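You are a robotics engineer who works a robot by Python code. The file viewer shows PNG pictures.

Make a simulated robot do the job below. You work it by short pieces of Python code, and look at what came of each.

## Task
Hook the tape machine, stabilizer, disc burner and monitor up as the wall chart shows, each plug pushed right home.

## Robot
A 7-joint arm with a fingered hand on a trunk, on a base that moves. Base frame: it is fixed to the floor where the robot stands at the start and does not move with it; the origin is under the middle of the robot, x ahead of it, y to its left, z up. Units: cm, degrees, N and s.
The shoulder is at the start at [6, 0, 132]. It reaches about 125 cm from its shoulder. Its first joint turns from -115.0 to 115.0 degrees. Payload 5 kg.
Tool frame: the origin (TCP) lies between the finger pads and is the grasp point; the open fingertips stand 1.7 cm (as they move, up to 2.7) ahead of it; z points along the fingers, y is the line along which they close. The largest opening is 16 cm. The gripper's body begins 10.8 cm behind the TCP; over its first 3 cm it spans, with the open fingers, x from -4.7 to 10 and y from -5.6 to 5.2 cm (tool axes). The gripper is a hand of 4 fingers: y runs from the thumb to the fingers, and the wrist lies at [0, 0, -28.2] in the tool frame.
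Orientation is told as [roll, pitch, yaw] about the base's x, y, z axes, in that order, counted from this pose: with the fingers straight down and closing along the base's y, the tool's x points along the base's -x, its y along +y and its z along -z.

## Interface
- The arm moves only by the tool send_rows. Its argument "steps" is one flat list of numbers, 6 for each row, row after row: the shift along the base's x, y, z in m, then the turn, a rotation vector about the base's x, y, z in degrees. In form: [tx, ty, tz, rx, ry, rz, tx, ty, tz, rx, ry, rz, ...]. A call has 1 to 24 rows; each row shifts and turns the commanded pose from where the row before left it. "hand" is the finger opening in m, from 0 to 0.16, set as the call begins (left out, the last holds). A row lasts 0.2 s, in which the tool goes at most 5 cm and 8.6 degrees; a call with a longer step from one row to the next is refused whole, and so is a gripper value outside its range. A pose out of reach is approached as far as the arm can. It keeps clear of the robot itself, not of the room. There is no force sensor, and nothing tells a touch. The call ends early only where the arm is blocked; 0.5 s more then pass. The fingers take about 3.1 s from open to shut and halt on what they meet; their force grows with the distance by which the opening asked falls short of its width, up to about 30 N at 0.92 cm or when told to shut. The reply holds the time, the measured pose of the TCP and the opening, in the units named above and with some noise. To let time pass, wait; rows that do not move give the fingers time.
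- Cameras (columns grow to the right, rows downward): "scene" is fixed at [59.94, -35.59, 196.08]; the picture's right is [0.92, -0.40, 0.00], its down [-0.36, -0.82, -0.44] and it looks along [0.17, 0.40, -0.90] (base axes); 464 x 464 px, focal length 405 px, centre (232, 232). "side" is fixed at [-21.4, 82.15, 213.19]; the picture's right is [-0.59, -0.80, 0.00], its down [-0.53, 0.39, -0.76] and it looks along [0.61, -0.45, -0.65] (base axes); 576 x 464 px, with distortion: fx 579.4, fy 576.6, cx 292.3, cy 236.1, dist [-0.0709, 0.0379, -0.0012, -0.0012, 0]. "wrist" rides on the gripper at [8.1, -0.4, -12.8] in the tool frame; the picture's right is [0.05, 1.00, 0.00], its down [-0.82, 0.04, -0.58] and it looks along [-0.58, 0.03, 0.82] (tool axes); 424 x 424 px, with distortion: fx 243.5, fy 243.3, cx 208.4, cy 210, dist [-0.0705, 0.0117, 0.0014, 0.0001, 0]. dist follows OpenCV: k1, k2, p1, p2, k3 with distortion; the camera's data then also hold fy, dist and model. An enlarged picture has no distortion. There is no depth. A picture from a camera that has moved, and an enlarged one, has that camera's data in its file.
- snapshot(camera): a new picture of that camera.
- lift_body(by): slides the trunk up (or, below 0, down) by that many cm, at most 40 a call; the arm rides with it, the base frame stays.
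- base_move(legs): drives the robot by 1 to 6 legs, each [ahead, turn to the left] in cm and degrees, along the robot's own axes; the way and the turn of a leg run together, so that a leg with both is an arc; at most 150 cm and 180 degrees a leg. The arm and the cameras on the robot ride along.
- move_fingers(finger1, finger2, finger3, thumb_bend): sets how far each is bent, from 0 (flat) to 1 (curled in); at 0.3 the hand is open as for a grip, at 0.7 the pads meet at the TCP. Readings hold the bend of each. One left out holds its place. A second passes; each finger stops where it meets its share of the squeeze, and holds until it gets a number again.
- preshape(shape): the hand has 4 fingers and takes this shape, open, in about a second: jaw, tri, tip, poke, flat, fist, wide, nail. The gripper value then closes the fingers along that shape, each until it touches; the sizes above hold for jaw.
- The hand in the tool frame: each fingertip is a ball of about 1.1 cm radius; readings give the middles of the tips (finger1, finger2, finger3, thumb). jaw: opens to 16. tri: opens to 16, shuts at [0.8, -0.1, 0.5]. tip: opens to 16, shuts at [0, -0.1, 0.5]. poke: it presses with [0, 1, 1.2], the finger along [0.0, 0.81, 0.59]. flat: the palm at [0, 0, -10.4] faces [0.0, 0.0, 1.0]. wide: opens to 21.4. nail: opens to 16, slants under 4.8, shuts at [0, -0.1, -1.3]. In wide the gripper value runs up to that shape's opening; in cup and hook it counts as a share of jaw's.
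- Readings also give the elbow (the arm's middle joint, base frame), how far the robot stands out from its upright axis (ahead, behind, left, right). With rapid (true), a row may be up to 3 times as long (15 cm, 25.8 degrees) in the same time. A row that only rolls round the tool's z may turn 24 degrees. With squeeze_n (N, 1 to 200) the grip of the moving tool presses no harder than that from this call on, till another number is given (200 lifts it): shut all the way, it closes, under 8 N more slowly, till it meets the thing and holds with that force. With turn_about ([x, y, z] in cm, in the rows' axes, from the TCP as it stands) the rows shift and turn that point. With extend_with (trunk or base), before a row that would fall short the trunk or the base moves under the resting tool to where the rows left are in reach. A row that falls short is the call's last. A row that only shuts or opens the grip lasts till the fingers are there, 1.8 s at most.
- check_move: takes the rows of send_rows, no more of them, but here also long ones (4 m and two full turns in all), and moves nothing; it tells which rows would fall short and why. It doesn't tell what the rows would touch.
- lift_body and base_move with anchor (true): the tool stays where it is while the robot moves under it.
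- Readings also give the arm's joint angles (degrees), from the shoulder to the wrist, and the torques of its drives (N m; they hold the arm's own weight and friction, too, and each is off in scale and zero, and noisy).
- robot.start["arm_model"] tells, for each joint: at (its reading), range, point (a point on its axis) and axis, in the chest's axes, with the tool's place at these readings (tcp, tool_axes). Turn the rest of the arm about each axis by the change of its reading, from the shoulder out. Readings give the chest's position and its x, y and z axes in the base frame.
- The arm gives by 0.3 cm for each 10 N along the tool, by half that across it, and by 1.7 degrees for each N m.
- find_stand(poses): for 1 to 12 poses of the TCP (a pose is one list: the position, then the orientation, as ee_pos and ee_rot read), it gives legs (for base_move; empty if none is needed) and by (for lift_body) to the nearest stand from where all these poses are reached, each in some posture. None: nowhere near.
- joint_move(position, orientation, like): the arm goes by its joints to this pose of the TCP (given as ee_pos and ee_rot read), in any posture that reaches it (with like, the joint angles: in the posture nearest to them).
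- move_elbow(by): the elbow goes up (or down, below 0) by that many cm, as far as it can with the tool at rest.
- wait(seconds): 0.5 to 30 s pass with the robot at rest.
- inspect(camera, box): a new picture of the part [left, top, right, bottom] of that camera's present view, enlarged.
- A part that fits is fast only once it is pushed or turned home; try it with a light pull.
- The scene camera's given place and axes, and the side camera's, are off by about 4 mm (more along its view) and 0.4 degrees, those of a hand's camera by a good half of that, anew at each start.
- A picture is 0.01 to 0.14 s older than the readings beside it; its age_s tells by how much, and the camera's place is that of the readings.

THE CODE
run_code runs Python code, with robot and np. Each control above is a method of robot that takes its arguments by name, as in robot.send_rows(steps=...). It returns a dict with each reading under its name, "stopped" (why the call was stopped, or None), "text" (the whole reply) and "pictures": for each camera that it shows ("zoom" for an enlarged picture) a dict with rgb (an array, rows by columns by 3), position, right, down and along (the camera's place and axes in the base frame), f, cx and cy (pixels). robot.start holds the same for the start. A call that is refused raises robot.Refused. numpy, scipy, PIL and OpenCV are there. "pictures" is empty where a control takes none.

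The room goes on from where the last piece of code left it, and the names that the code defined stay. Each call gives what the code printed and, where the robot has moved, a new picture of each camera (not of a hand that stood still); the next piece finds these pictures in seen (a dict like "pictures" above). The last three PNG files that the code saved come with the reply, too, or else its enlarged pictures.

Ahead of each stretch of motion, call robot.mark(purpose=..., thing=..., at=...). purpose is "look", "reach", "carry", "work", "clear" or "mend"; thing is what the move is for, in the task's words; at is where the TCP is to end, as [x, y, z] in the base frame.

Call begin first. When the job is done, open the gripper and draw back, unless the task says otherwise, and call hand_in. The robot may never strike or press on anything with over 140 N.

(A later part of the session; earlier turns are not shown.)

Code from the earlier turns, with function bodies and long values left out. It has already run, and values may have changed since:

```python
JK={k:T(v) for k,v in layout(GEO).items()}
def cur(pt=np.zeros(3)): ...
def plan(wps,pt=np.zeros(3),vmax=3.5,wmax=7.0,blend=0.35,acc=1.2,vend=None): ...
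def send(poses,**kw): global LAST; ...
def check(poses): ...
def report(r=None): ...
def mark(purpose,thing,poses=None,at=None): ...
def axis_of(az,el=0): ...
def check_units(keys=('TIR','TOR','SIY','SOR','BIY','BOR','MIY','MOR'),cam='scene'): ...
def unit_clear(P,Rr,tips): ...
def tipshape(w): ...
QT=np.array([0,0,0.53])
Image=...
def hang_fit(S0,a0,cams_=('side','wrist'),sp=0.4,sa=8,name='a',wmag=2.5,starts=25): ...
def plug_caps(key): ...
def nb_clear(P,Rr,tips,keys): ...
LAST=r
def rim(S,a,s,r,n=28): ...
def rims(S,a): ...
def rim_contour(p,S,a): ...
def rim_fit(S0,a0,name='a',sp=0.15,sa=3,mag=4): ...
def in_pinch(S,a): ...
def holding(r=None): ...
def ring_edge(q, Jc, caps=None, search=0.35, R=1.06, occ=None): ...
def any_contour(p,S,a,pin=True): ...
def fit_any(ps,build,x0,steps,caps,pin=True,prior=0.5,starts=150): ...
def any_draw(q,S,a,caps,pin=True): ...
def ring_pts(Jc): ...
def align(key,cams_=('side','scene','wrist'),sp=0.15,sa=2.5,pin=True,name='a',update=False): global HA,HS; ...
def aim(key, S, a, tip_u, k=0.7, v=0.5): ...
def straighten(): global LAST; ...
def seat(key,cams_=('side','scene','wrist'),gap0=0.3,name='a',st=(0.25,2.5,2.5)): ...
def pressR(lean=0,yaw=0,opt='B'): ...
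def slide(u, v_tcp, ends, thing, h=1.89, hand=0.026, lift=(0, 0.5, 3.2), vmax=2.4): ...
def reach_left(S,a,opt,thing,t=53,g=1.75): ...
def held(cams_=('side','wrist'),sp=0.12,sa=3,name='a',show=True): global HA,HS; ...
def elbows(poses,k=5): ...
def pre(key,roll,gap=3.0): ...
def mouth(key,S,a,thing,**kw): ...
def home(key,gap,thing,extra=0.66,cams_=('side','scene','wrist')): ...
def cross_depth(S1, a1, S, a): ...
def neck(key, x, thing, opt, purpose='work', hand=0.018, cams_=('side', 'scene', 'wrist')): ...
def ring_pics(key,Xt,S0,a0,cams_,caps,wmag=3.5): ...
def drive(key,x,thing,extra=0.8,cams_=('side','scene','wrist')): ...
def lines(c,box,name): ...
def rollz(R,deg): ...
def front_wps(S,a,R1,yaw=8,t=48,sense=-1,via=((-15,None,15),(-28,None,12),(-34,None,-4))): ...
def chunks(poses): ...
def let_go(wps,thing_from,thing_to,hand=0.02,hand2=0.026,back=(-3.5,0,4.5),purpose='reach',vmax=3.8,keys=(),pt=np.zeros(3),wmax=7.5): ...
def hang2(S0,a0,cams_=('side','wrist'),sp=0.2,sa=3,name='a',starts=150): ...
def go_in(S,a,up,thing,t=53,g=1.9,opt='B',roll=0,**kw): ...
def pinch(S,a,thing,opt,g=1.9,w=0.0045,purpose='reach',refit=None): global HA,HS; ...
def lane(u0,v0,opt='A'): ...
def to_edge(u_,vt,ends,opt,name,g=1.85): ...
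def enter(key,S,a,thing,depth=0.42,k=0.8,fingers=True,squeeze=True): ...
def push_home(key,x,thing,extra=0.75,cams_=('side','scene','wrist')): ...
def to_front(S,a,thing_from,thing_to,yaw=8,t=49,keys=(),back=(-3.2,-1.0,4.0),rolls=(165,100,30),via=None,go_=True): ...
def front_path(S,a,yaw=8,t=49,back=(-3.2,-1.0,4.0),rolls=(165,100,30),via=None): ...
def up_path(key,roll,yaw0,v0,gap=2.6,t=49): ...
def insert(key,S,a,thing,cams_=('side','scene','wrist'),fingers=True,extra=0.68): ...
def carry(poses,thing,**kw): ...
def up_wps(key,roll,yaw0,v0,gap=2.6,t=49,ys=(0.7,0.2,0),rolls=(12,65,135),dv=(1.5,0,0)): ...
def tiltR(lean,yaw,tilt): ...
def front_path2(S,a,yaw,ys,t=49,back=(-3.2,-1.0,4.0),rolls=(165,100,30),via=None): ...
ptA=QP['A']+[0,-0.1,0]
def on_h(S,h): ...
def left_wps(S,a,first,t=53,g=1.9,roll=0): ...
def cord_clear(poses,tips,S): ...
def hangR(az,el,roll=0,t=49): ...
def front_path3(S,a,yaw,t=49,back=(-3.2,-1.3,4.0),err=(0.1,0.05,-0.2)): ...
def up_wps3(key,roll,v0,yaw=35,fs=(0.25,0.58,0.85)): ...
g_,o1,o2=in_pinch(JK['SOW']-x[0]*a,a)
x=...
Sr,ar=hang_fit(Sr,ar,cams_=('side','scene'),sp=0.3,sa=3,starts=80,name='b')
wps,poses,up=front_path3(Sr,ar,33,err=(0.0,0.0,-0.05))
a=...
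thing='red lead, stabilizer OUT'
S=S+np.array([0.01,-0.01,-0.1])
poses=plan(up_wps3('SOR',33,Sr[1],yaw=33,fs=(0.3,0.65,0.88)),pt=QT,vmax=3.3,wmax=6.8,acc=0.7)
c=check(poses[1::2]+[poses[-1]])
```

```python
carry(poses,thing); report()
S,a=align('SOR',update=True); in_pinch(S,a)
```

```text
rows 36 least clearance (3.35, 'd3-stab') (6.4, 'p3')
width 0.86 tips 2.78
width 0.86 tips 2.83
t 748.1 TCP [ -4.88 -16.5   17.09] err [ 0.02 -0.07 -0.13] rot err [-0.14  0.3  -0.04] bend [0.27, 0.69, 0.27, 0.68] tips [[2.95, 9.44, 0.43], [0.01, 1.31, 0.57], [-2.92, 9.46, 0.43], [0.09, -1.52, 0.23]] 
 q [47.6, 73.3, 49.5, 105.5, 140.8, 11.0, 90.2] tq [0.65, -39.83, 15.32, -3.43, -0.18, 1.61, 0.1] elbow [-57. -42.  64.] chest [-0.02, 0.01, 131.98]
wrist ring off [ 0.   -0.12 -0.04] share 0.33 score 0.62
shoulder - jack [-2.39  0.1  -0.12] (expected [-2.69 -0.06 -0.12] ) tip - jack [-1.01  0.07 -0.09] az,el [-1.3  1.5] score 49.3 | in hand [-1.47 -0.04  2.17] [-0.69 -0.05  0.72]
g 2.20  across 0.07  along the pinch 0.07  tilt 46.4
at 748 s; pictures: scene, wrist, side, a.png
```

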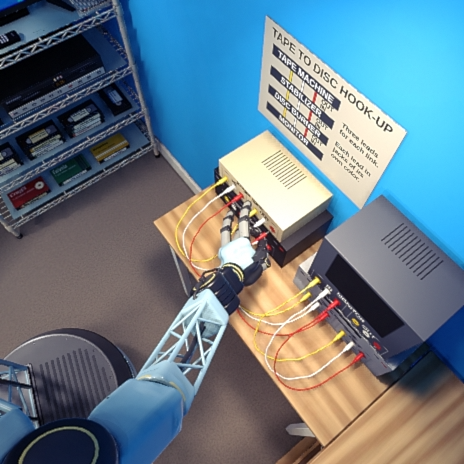

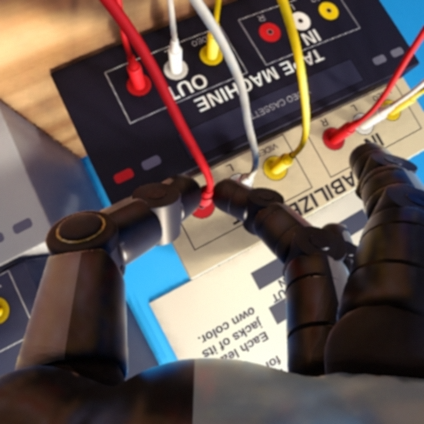

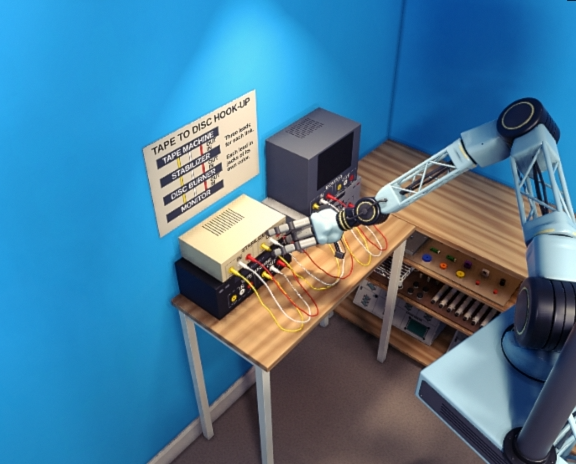

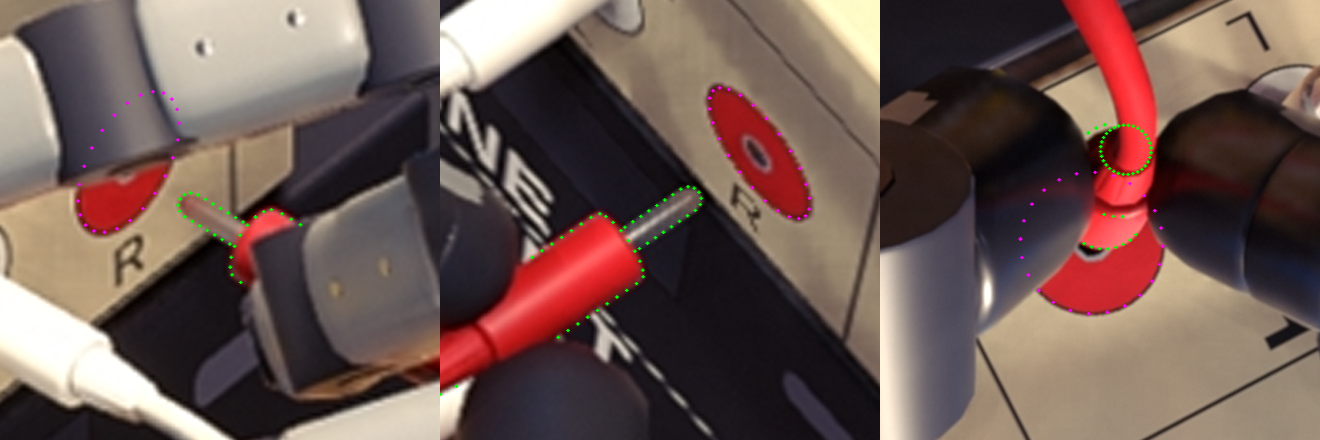

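```python
x=insert('SOR',S,a,thing,cams_=('side','scene','wrist'),extra=0.75)
```

```text
rows 2 least clearance (2.29, 'd2-stab') (15.07, 'm3')
wrist ring off [ 0.   -0.04 -0.06] share 0.32 score 0.60
shoulder - jack [-1.6   0.1  -0.03] (expected [-1.61  0.18 -0.07] ) tip - jack [-0.22  0.08 -0.03] az,el [-1.   0.2] score 44.4 | in hand [-1.53 -0.08  2.13] [-0.69 -0.06  0.72]
g 2.21  across -0.00  along the pinch 0.05  tilt 46.4
rows 3 least clearance (1.92, 'd2-stab') (15.18, 'm3')
lag 0.10 tq [-0.1, -40.9, 16.49, -4.93, -0.04, 2.13, 0.07]
rows 2 least clearance (1.92, 'd2-stab') (15.18, 'm3')
squeezed: tips 2.70 apart
bend [0.02, 0.7, 0.01, 0.68] tips apart 2.70 [[3.03, 12.35, -1.3], [0.01, 1.31, 0.57], [-3.0, 12.58, -1.62], [-0.04, -1.39, 0.32]]
wrist ring off [ 0.   -0.12  0.06] share 0.22 score 0.61
SOR gap 1.03 az -0.8 el -0.2 score 27.8 | in hand [-1.37 -0.09  2.2 ] [-0.68 -0.06  0.73]
g 2.16  across 0.14  along the pinch 0.04  tilt 46.9
rows 6 least clearance (0.11, 'd3-stab') (15.23, 'm3')
t 753.3 TCP [ -2.28 -16.64  17.36] err [-0.57 -0.01 -0.16] rot err [-0.35  0.7   0.02] bend [0.02, 0.7, 0.0, 0.68] tips [[3.03, 12.35, -1.3], [0.01, 1.31, 0.57], [-2.95, 12.62, -1.76], [-0.04, -1.39, 0.32]] 
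 q [46.2, 74.6, 51.3, 100.9, 140.1, 5.7, 91.0] tq [-2.72, -43.39, 22.55, -11.65, -0.2, 5.35, 0.07] elbow [-56. -42.  63.] chest [-0.1, 0.03, 132.01]
wrist ring off [ 0.   -0.12  0.09] share 0.18 score 0.51
SOR gap -0.01 az -0.7 el -0.1 score 22.4 | in hand [-1.24 -0.09  2.06] [-0.69 -0.06  0.72]
g 1.97  across 0.16  along the pinch 0.03  tilt 46.4
rows 3 least clearance (0.36, 'd3-stab') (15.23, 'm3')
t 754.2 TCP [ -2.48 -16.63  17.26] err [-0.   -0.01 -0.16] rot err [-0.35  0.36 -0.05] bend [0.02, 0.7, 0.0, 0.68] tips [[3.03, 12.35, -1.3], [0.01, 1.31, 0.57], [-2.95, 12.62, -1.76], [-0.04, -1.39, 0.32]] 
 q [46.4, 74.5, 51.1, 101.3, 140.1, 6.4, 91.0] tq [0.79, -40.57, 17.21, -4.28, -0.09, 2.05, 0.21] elbow [-56. -42.  63.] chest [-0.04, 0.01, 132.11]
wrist ring off [ 0.   -0.11 -0.05] share 0.21 score 0.47
SOR gap -0.01 az -0.3 el -0.2 score 24.8 | in hand [-1.42 -0.01  2.08] [-0.68 -0.05  0.73]
at 754 s; pictures: scene, wrist, side, c.png, b.png, a.png
```

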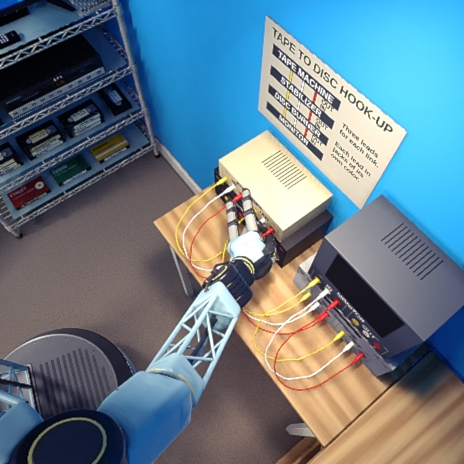

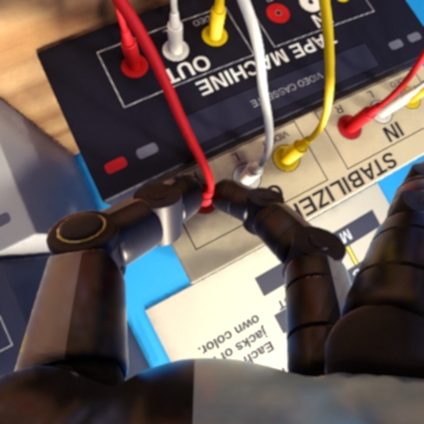

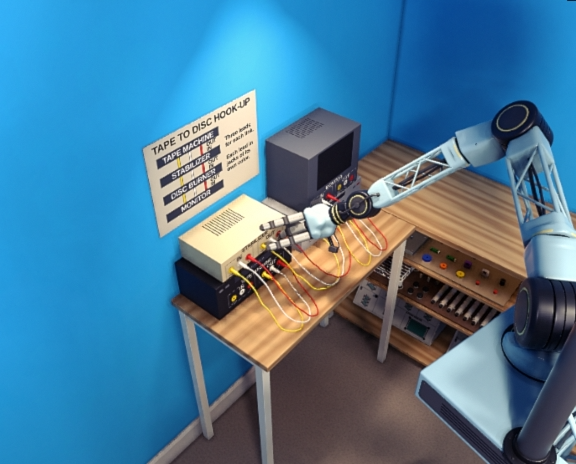

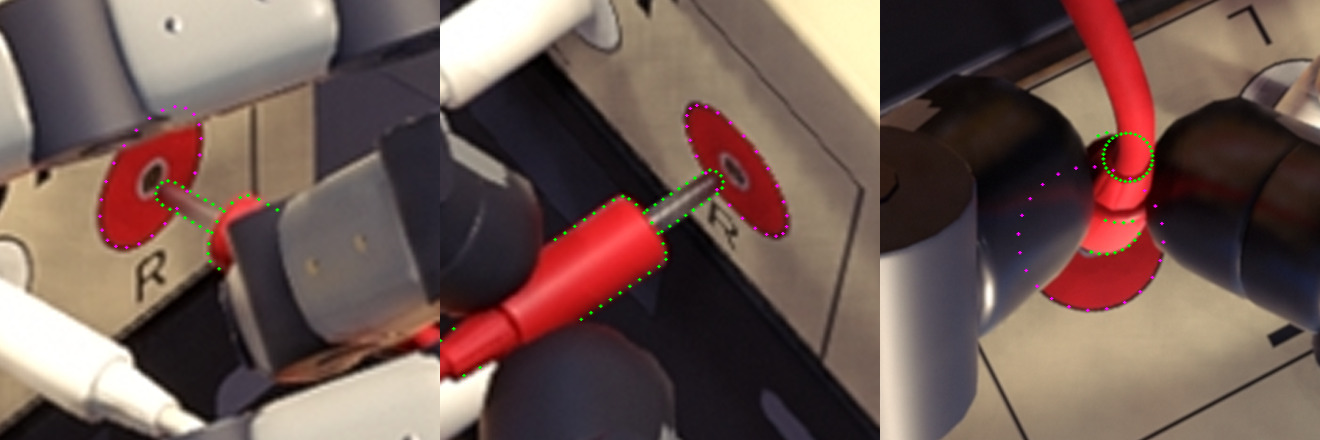

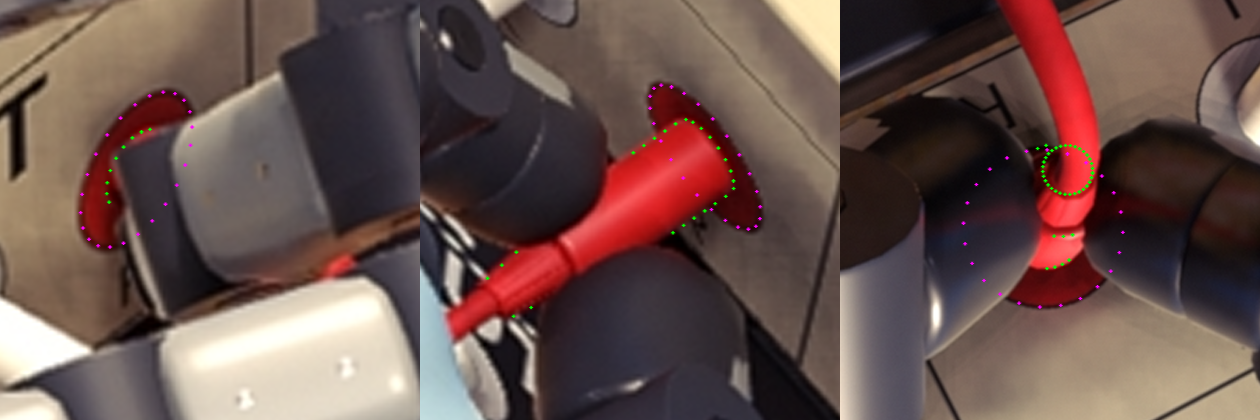

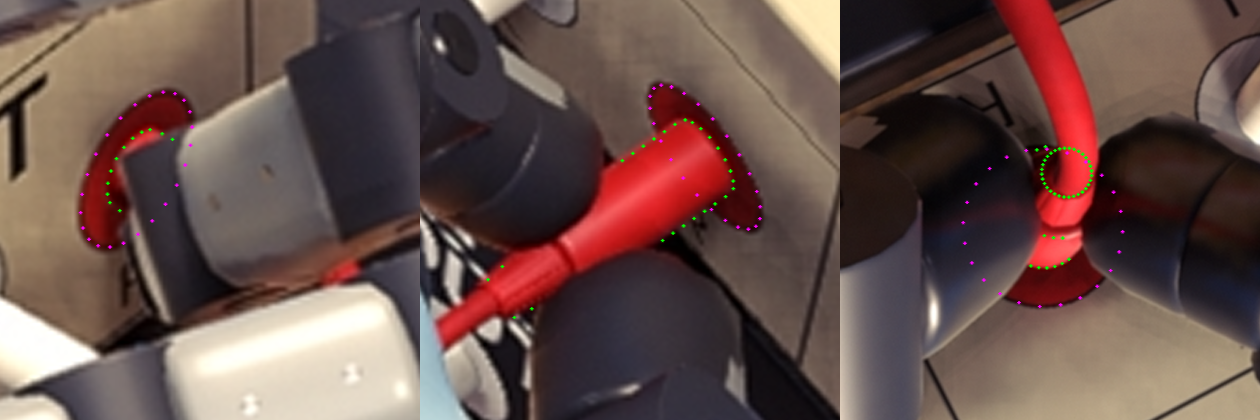

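```python
P,Rr=cur(ptA); Pc,Rc=cur()
poses=plan([(P+np.array([-3.2,-1.3,4.0]),Rr),((-16,-19.5,25.5),hangR(0,-8,22)),((-38,-20,26),hangR(0,-22,12))],pt=ptA,vmax=3.6,wmax=7,acc=0.8)
c=check(poses); print(c,len(poses)); elbows(poses,4)
tp=tipshape(2.0)
print(min(unit_clear(p,R_,tp) for p,R_ in poses[1:]),min(nb_clear(p,R_,tp,('SOW','SOR','SOY'))[0] for p,R_ in poses[:8]))
k=next(i for i,(p,R_) in enumerate(poses) if p[0]<-13)+1; print(k,poses[k-1][0])
if c.startswith('every'):
    mark('clear','red lead, stabilizer OUT',poses)
    r=send([(Pc,Rc)],hand=0.02); print('opened',r['grip_width'],r['stopped'])
    if r['grip_width']>1.5 and not r['stopped']:
        r=send(poses[:k]); 
        if not r['stopped']: r=send(poses[k:],hand=0.09)
    report(r)
```

```text
every row is in reach
fingertips at the last pose, as now bent (base frame): [[48.6, 4.1, 108.5], [53.7, -6.0, 106.2], [53.8, 4.7, 111.6], [54.1, -8.6, 105.9]] 15
[ 47.  74.  52. 102. 140.   6.  91.] 0.0 elbow [-56. -42.  63.]
[ 51.  61.  49. 114. 144.   8.  93.] 0.0 elbow [-61. -41.  74.]
[ 53.  43.  43. 130. 149.   9.  94.] 0.0 elbow [-66. -34.  86.]
[ 57.  33.  41. 141. 148.   7.  92.] 0.0 elbow [-70. -29.  92.]
[ 58.  31.  40. 143. 147.   6.  92.] 0.0 elbow [-71. -28.  93.]
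(2.01, 'd3-stab') (np.float64(0.47), 'd3-SOR')
6 [-13.86 -19.13  24.78]
opened 1.88 None
t 759.7 TCP [-38.17 -19.9   26.24] err [ 0.08  0.06 -0.2 ] rot err [-0.09 -0.06 -0.09] bend [0.03, 0.48, 0.02, 0.48] tips [[2.99, 12.21, -1.25], [-0.04, 5.54, 0.58], [-3.05, 12.52, -1.53], [0.03, -5.71, 0.42]] 
 q [55.4, 30.8, 37.8, 143.1, 140.4, 7.3, 99.0] tq [1.47, -23.7, 5.35, -5.86, -0.07, 1.06, 0.04] elbow [-70. -27.  93.] chest [-0.05, 0.02, 132.08]
at 760 s; pictures: scene, wrist, side
```

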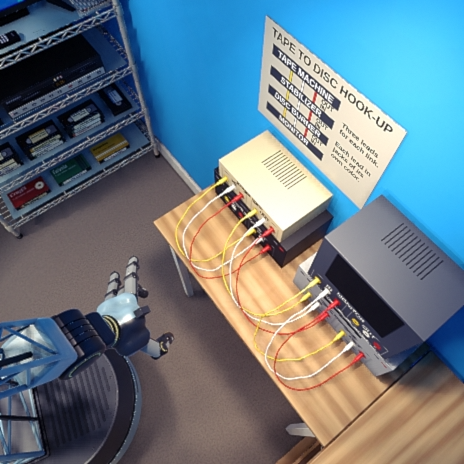

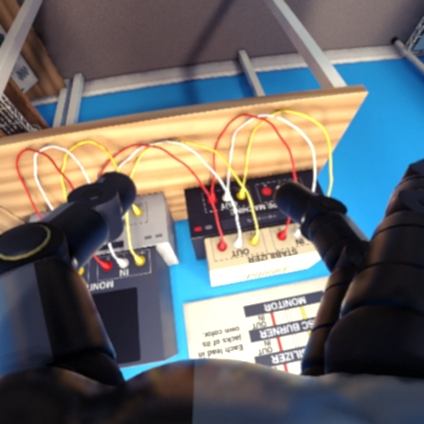

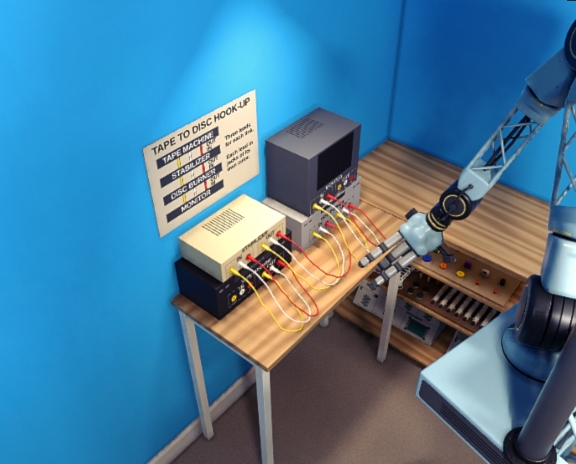

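```python
keys=[g+c for g in ('TO','SI','SO','BI','BO','MI') for c in 'YWR']
tiles=[]
for k in keys:
    seat(k,('side','scene'),gap0=0.04,st=(0.1,1.5,1.5),name='t'); tiles.append(np.array(Image.open('t.png').convert('RGB').resize((520,260))))
import os; os.remove('t.png')
Image.fromarray(np.vstack([np.hstack(tiles[i*3:i*3+3]) for i in range(6)])).save('a.png')
check_units(keys=('TIY','TIR','MOY','MOR','SIY','SOR','BIY','BOR'))
p1=robot.inspect(camera='side',box=[170,170,400,350])['pictures']['zoom']
p2=robot.inspect(camera='scene',box=[250,10,415,215])['pictures']['zoom']
Image.fromarray(p1['rgb']).resize((1152,int(1152*p1['rgb'].shape[0]/p1['rgb'].shape[1]))).save('b.png')
Image.fromarray(p2['rgb']).resize((p2['rgb'].shape[1]*2,p2['rgb'].shape[0]*2)).save('c.png')
```

```text
TOY gap 0.01 az -0.5 el -0.6 score 43.9 | in hand [-22.69   9.5   37.71] [-0.88  0.07  0.47]
TOW gap 0.05 az -0.3 el -1.0 score 50.6 | in hand [-23.23   5.98  37.21] [-0.88  0.07  0.48]
TOR gap 0.06 az -1.0 el -1.0 score 43.2 | in hand [-23.79   2.47  36.72] [-0.88  0.06  0.47]
SIY gap 0.04 az 0.1 el -0.2 score 49.9 | in hand [-25.78  25.07  29.02] [-0.88  0.08  0.46]
SIW gap 0.04 az 0.0 el -1.4 score 47.9 | in hand [-26.35  21.55  28.53] [-0.87  0.08  0.48]
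SIR gap 0.03 az 0.4 el -0.2 score 43.1 | in hand [-26.93  18.04  28.06] [-0.88  0.09  0.46]
SOY gap 0.04 az -1.7 el -0.4 score 49.0 | in hand [-27.93  11.8   27.19] [-0.89  0.05  0.46]
SOW gap 0.03 az -0.9 el -0.4 score 47.3 | in hand [-28.5    8.28  26.71] [-0.88  0.06  0.47]
SOR gap 0.02 az -0.7 el -0.6 score 43.0 | in hand [-29.08   4.77  26.23] [-0.88  0.07  0.47]
BIY gap 0.02 az -0.3 el -0.2 score 49.3 | in hand [-26.69 -15.28  34.29] [-0.88  0.07  0.46]
BIW gap 0.03 az -0.8 el -0.5 score 49.8 | in hand [-27.26 -18.8   33.81] [-0.88  0.06  0.47]
BIR gap 0.03 az 0.4 el -0.8 score 40.6 | in hand [-27.82 -22.31  33.32] [-0.88  0.08  0.47]
BOY gap 0.04 az 0.1 el -0.6 score 46.5 | in hand [-28.82 -28.56  32.45] [-0.88  0.08  0.47]
BOW gap 0.04 az -0.4 el -0.9 score 46.0 | in hand [-29.39 -32.07  31.97] [-0.88  0.07  0.47]
BOR gap 0.05 az -0.6 el -0.4 score 41.6 | in hand [-29.95 -35.59  31.48] [-0.88  0.07  0.47]
MIY gap 0.02 az -0.9 el -0.9 score 50.5 | in hand [-31.96 -12.99  23.8 ] [-0.88  0.06  0.47]
MIW gap 0.03 az 0.6 el -1.4 score 49.0 | in hand [-32.51 -16.5   23.31] [-0.87  0.09  0.48]
MIR gap 0.03 az -0.7 el -1.1 score 44.3 | in hand [-33.09 -20.01  22.82] [-0.88  0.06  0.48]
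TIY (array([0.  , 0.01]), np.float64(1.0)); TIR (array([-0.02,  0.01]), np.float64(0.84)); MOY (array([-0.  , -0.01]), np.float64(1.0)); MOR (array([-0.  , -0.01]), np.float64(1.0)); SIY (array([-0.  , -0.02]), np.float64(0.85)); SOR (array([ 0.  , -0.03]), np.float64(0.82)); BIY (array([ 0.02, -0.01]), np.float64(0.8)); BOR (array([ 0.01, -0.02]), np.float64(0.81));
at 760 s; pictures: a.png, b.png, c.png
```

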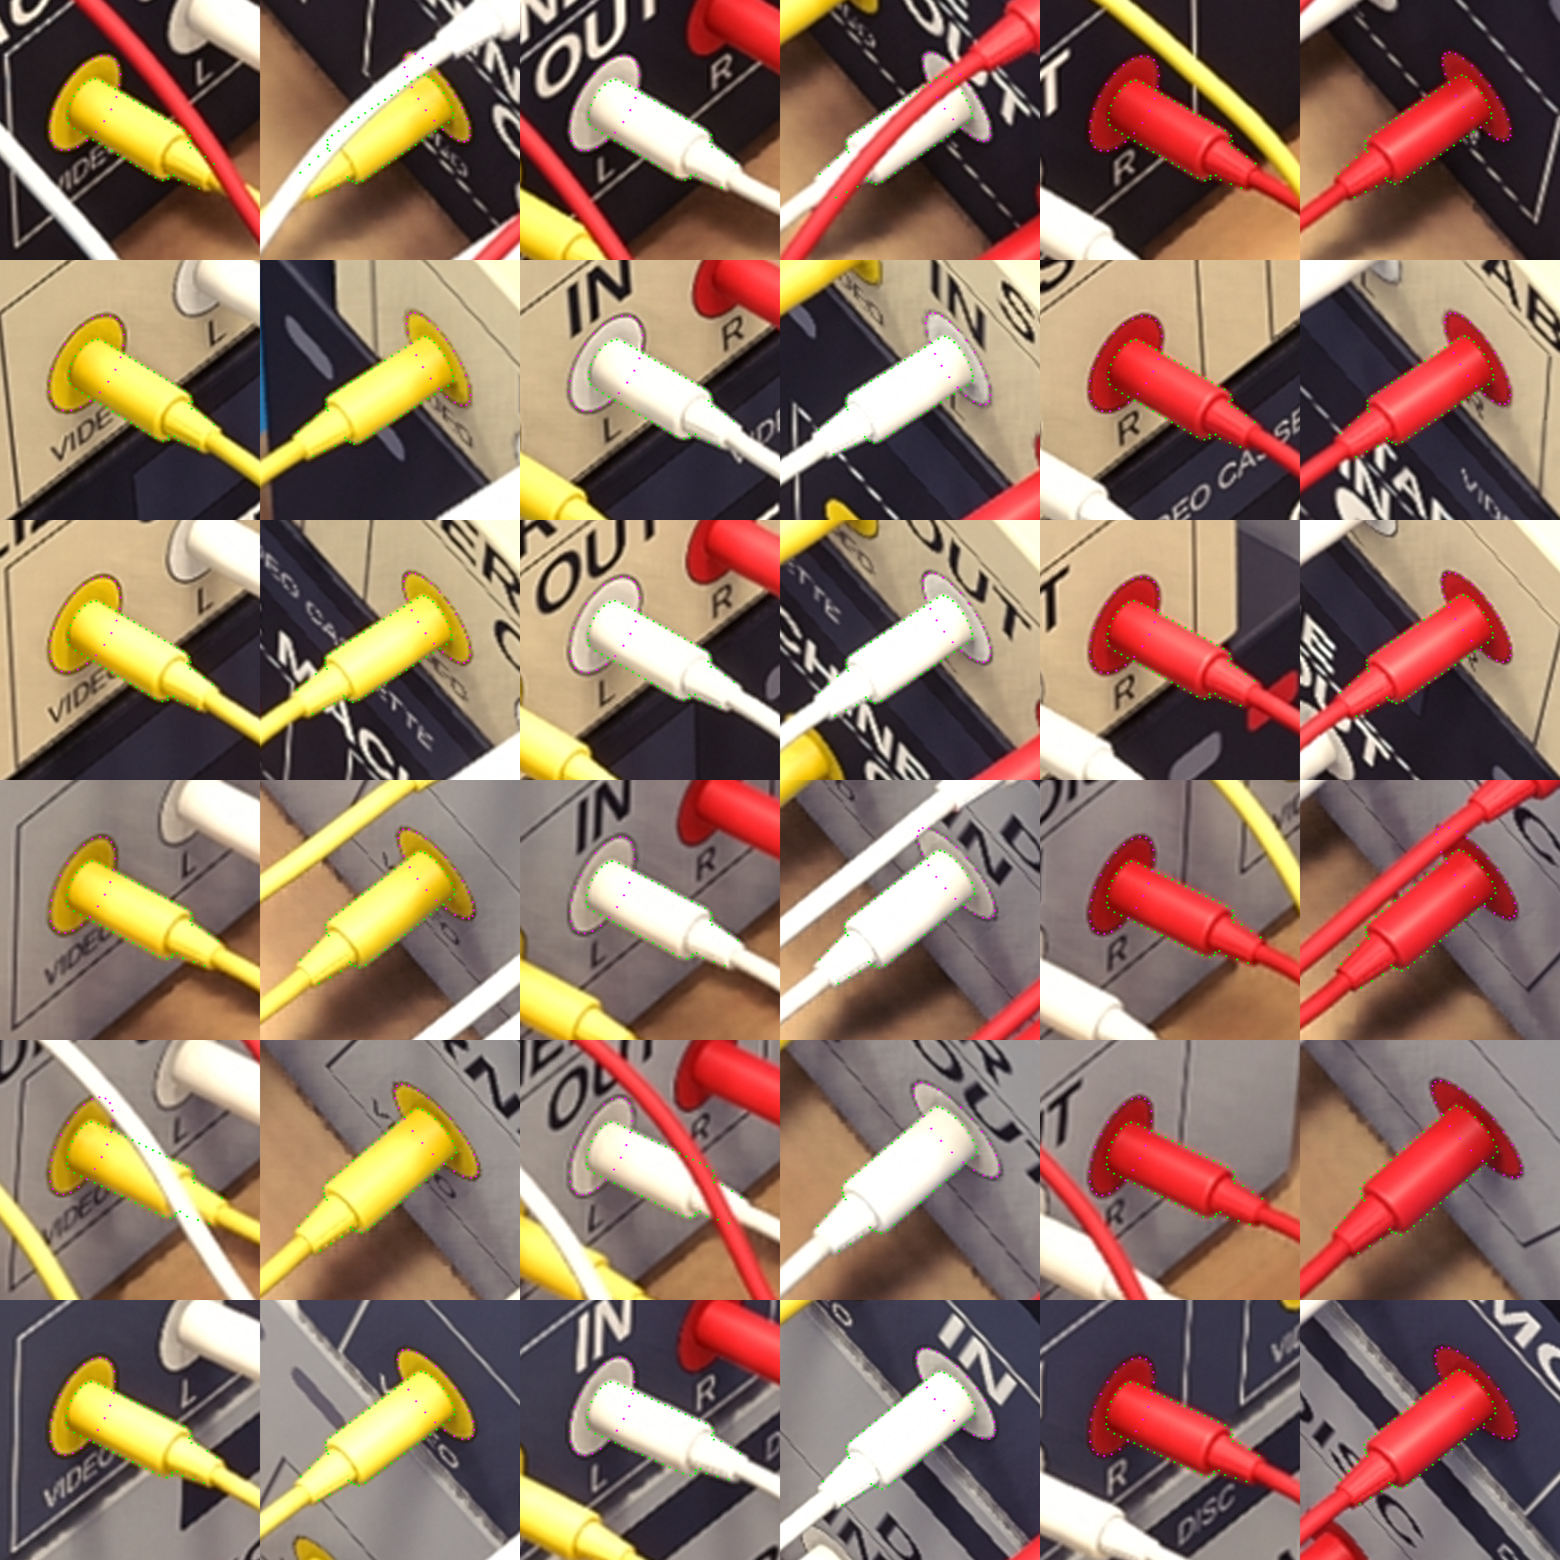

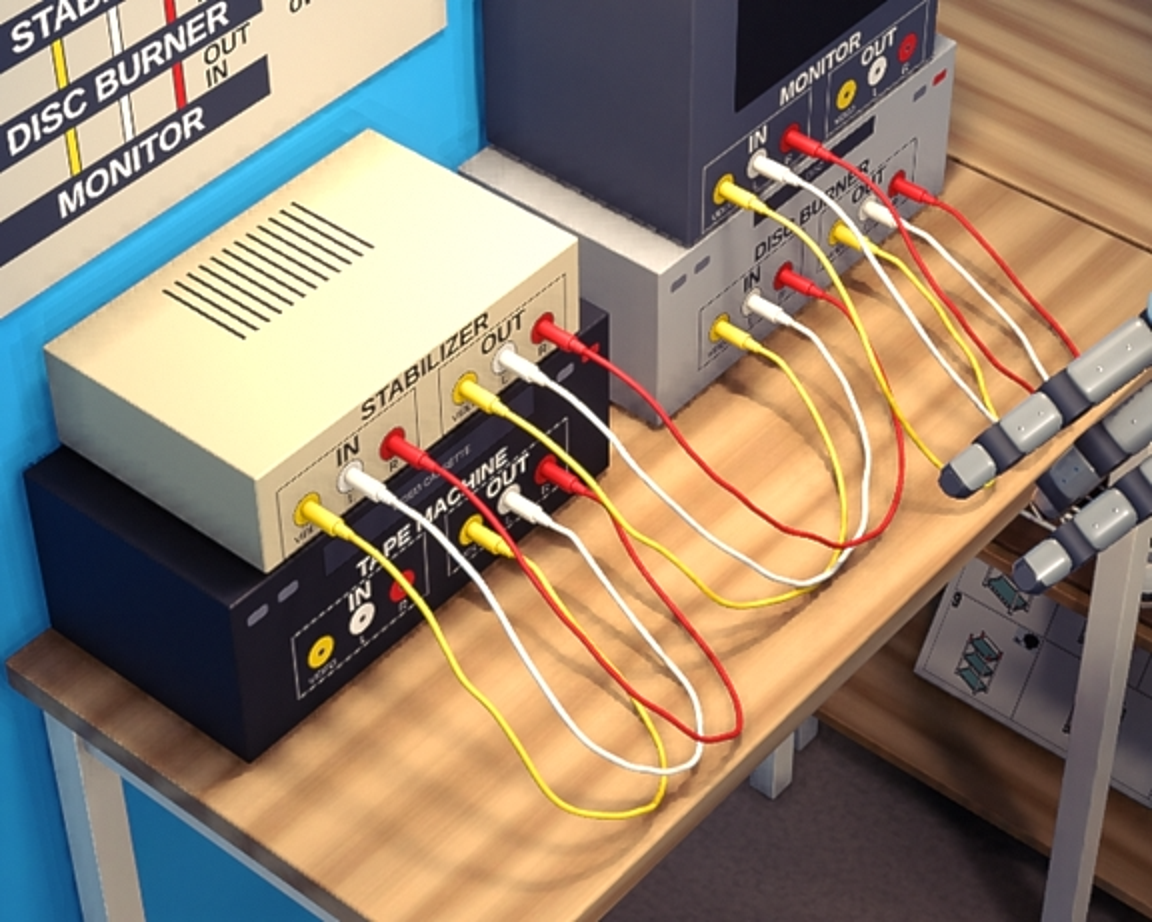

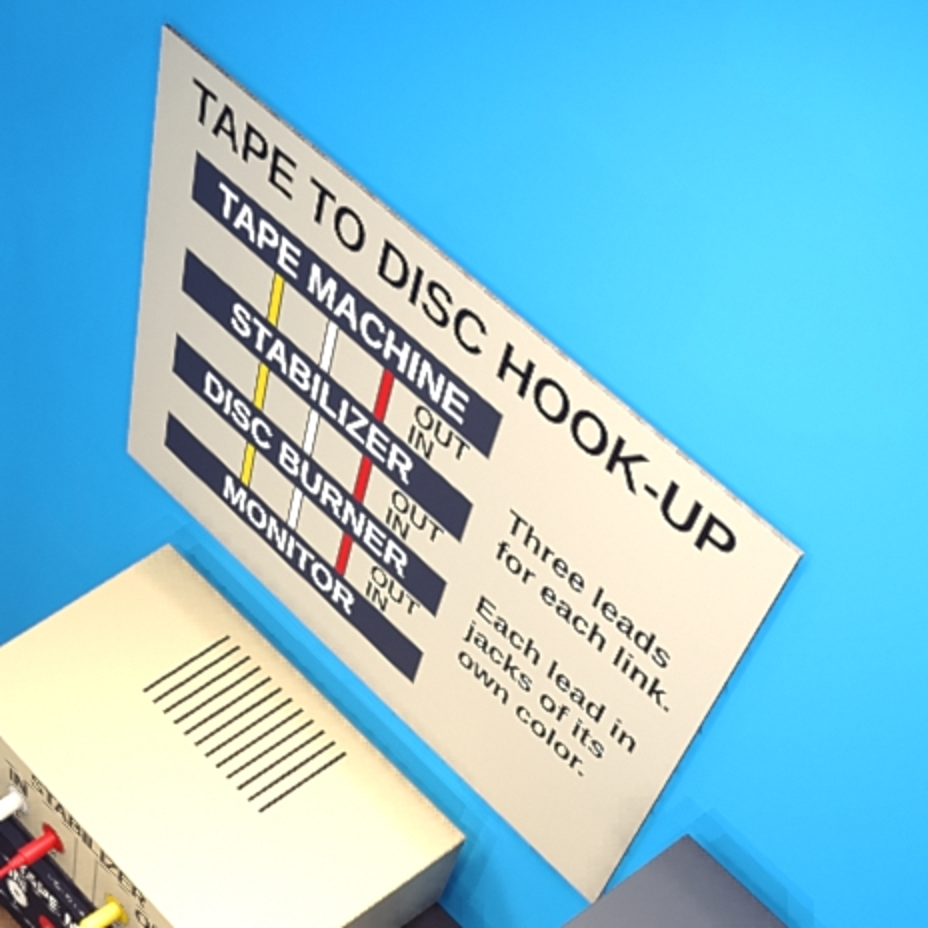

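Request:
hand_in()

```text
Handed in.
```

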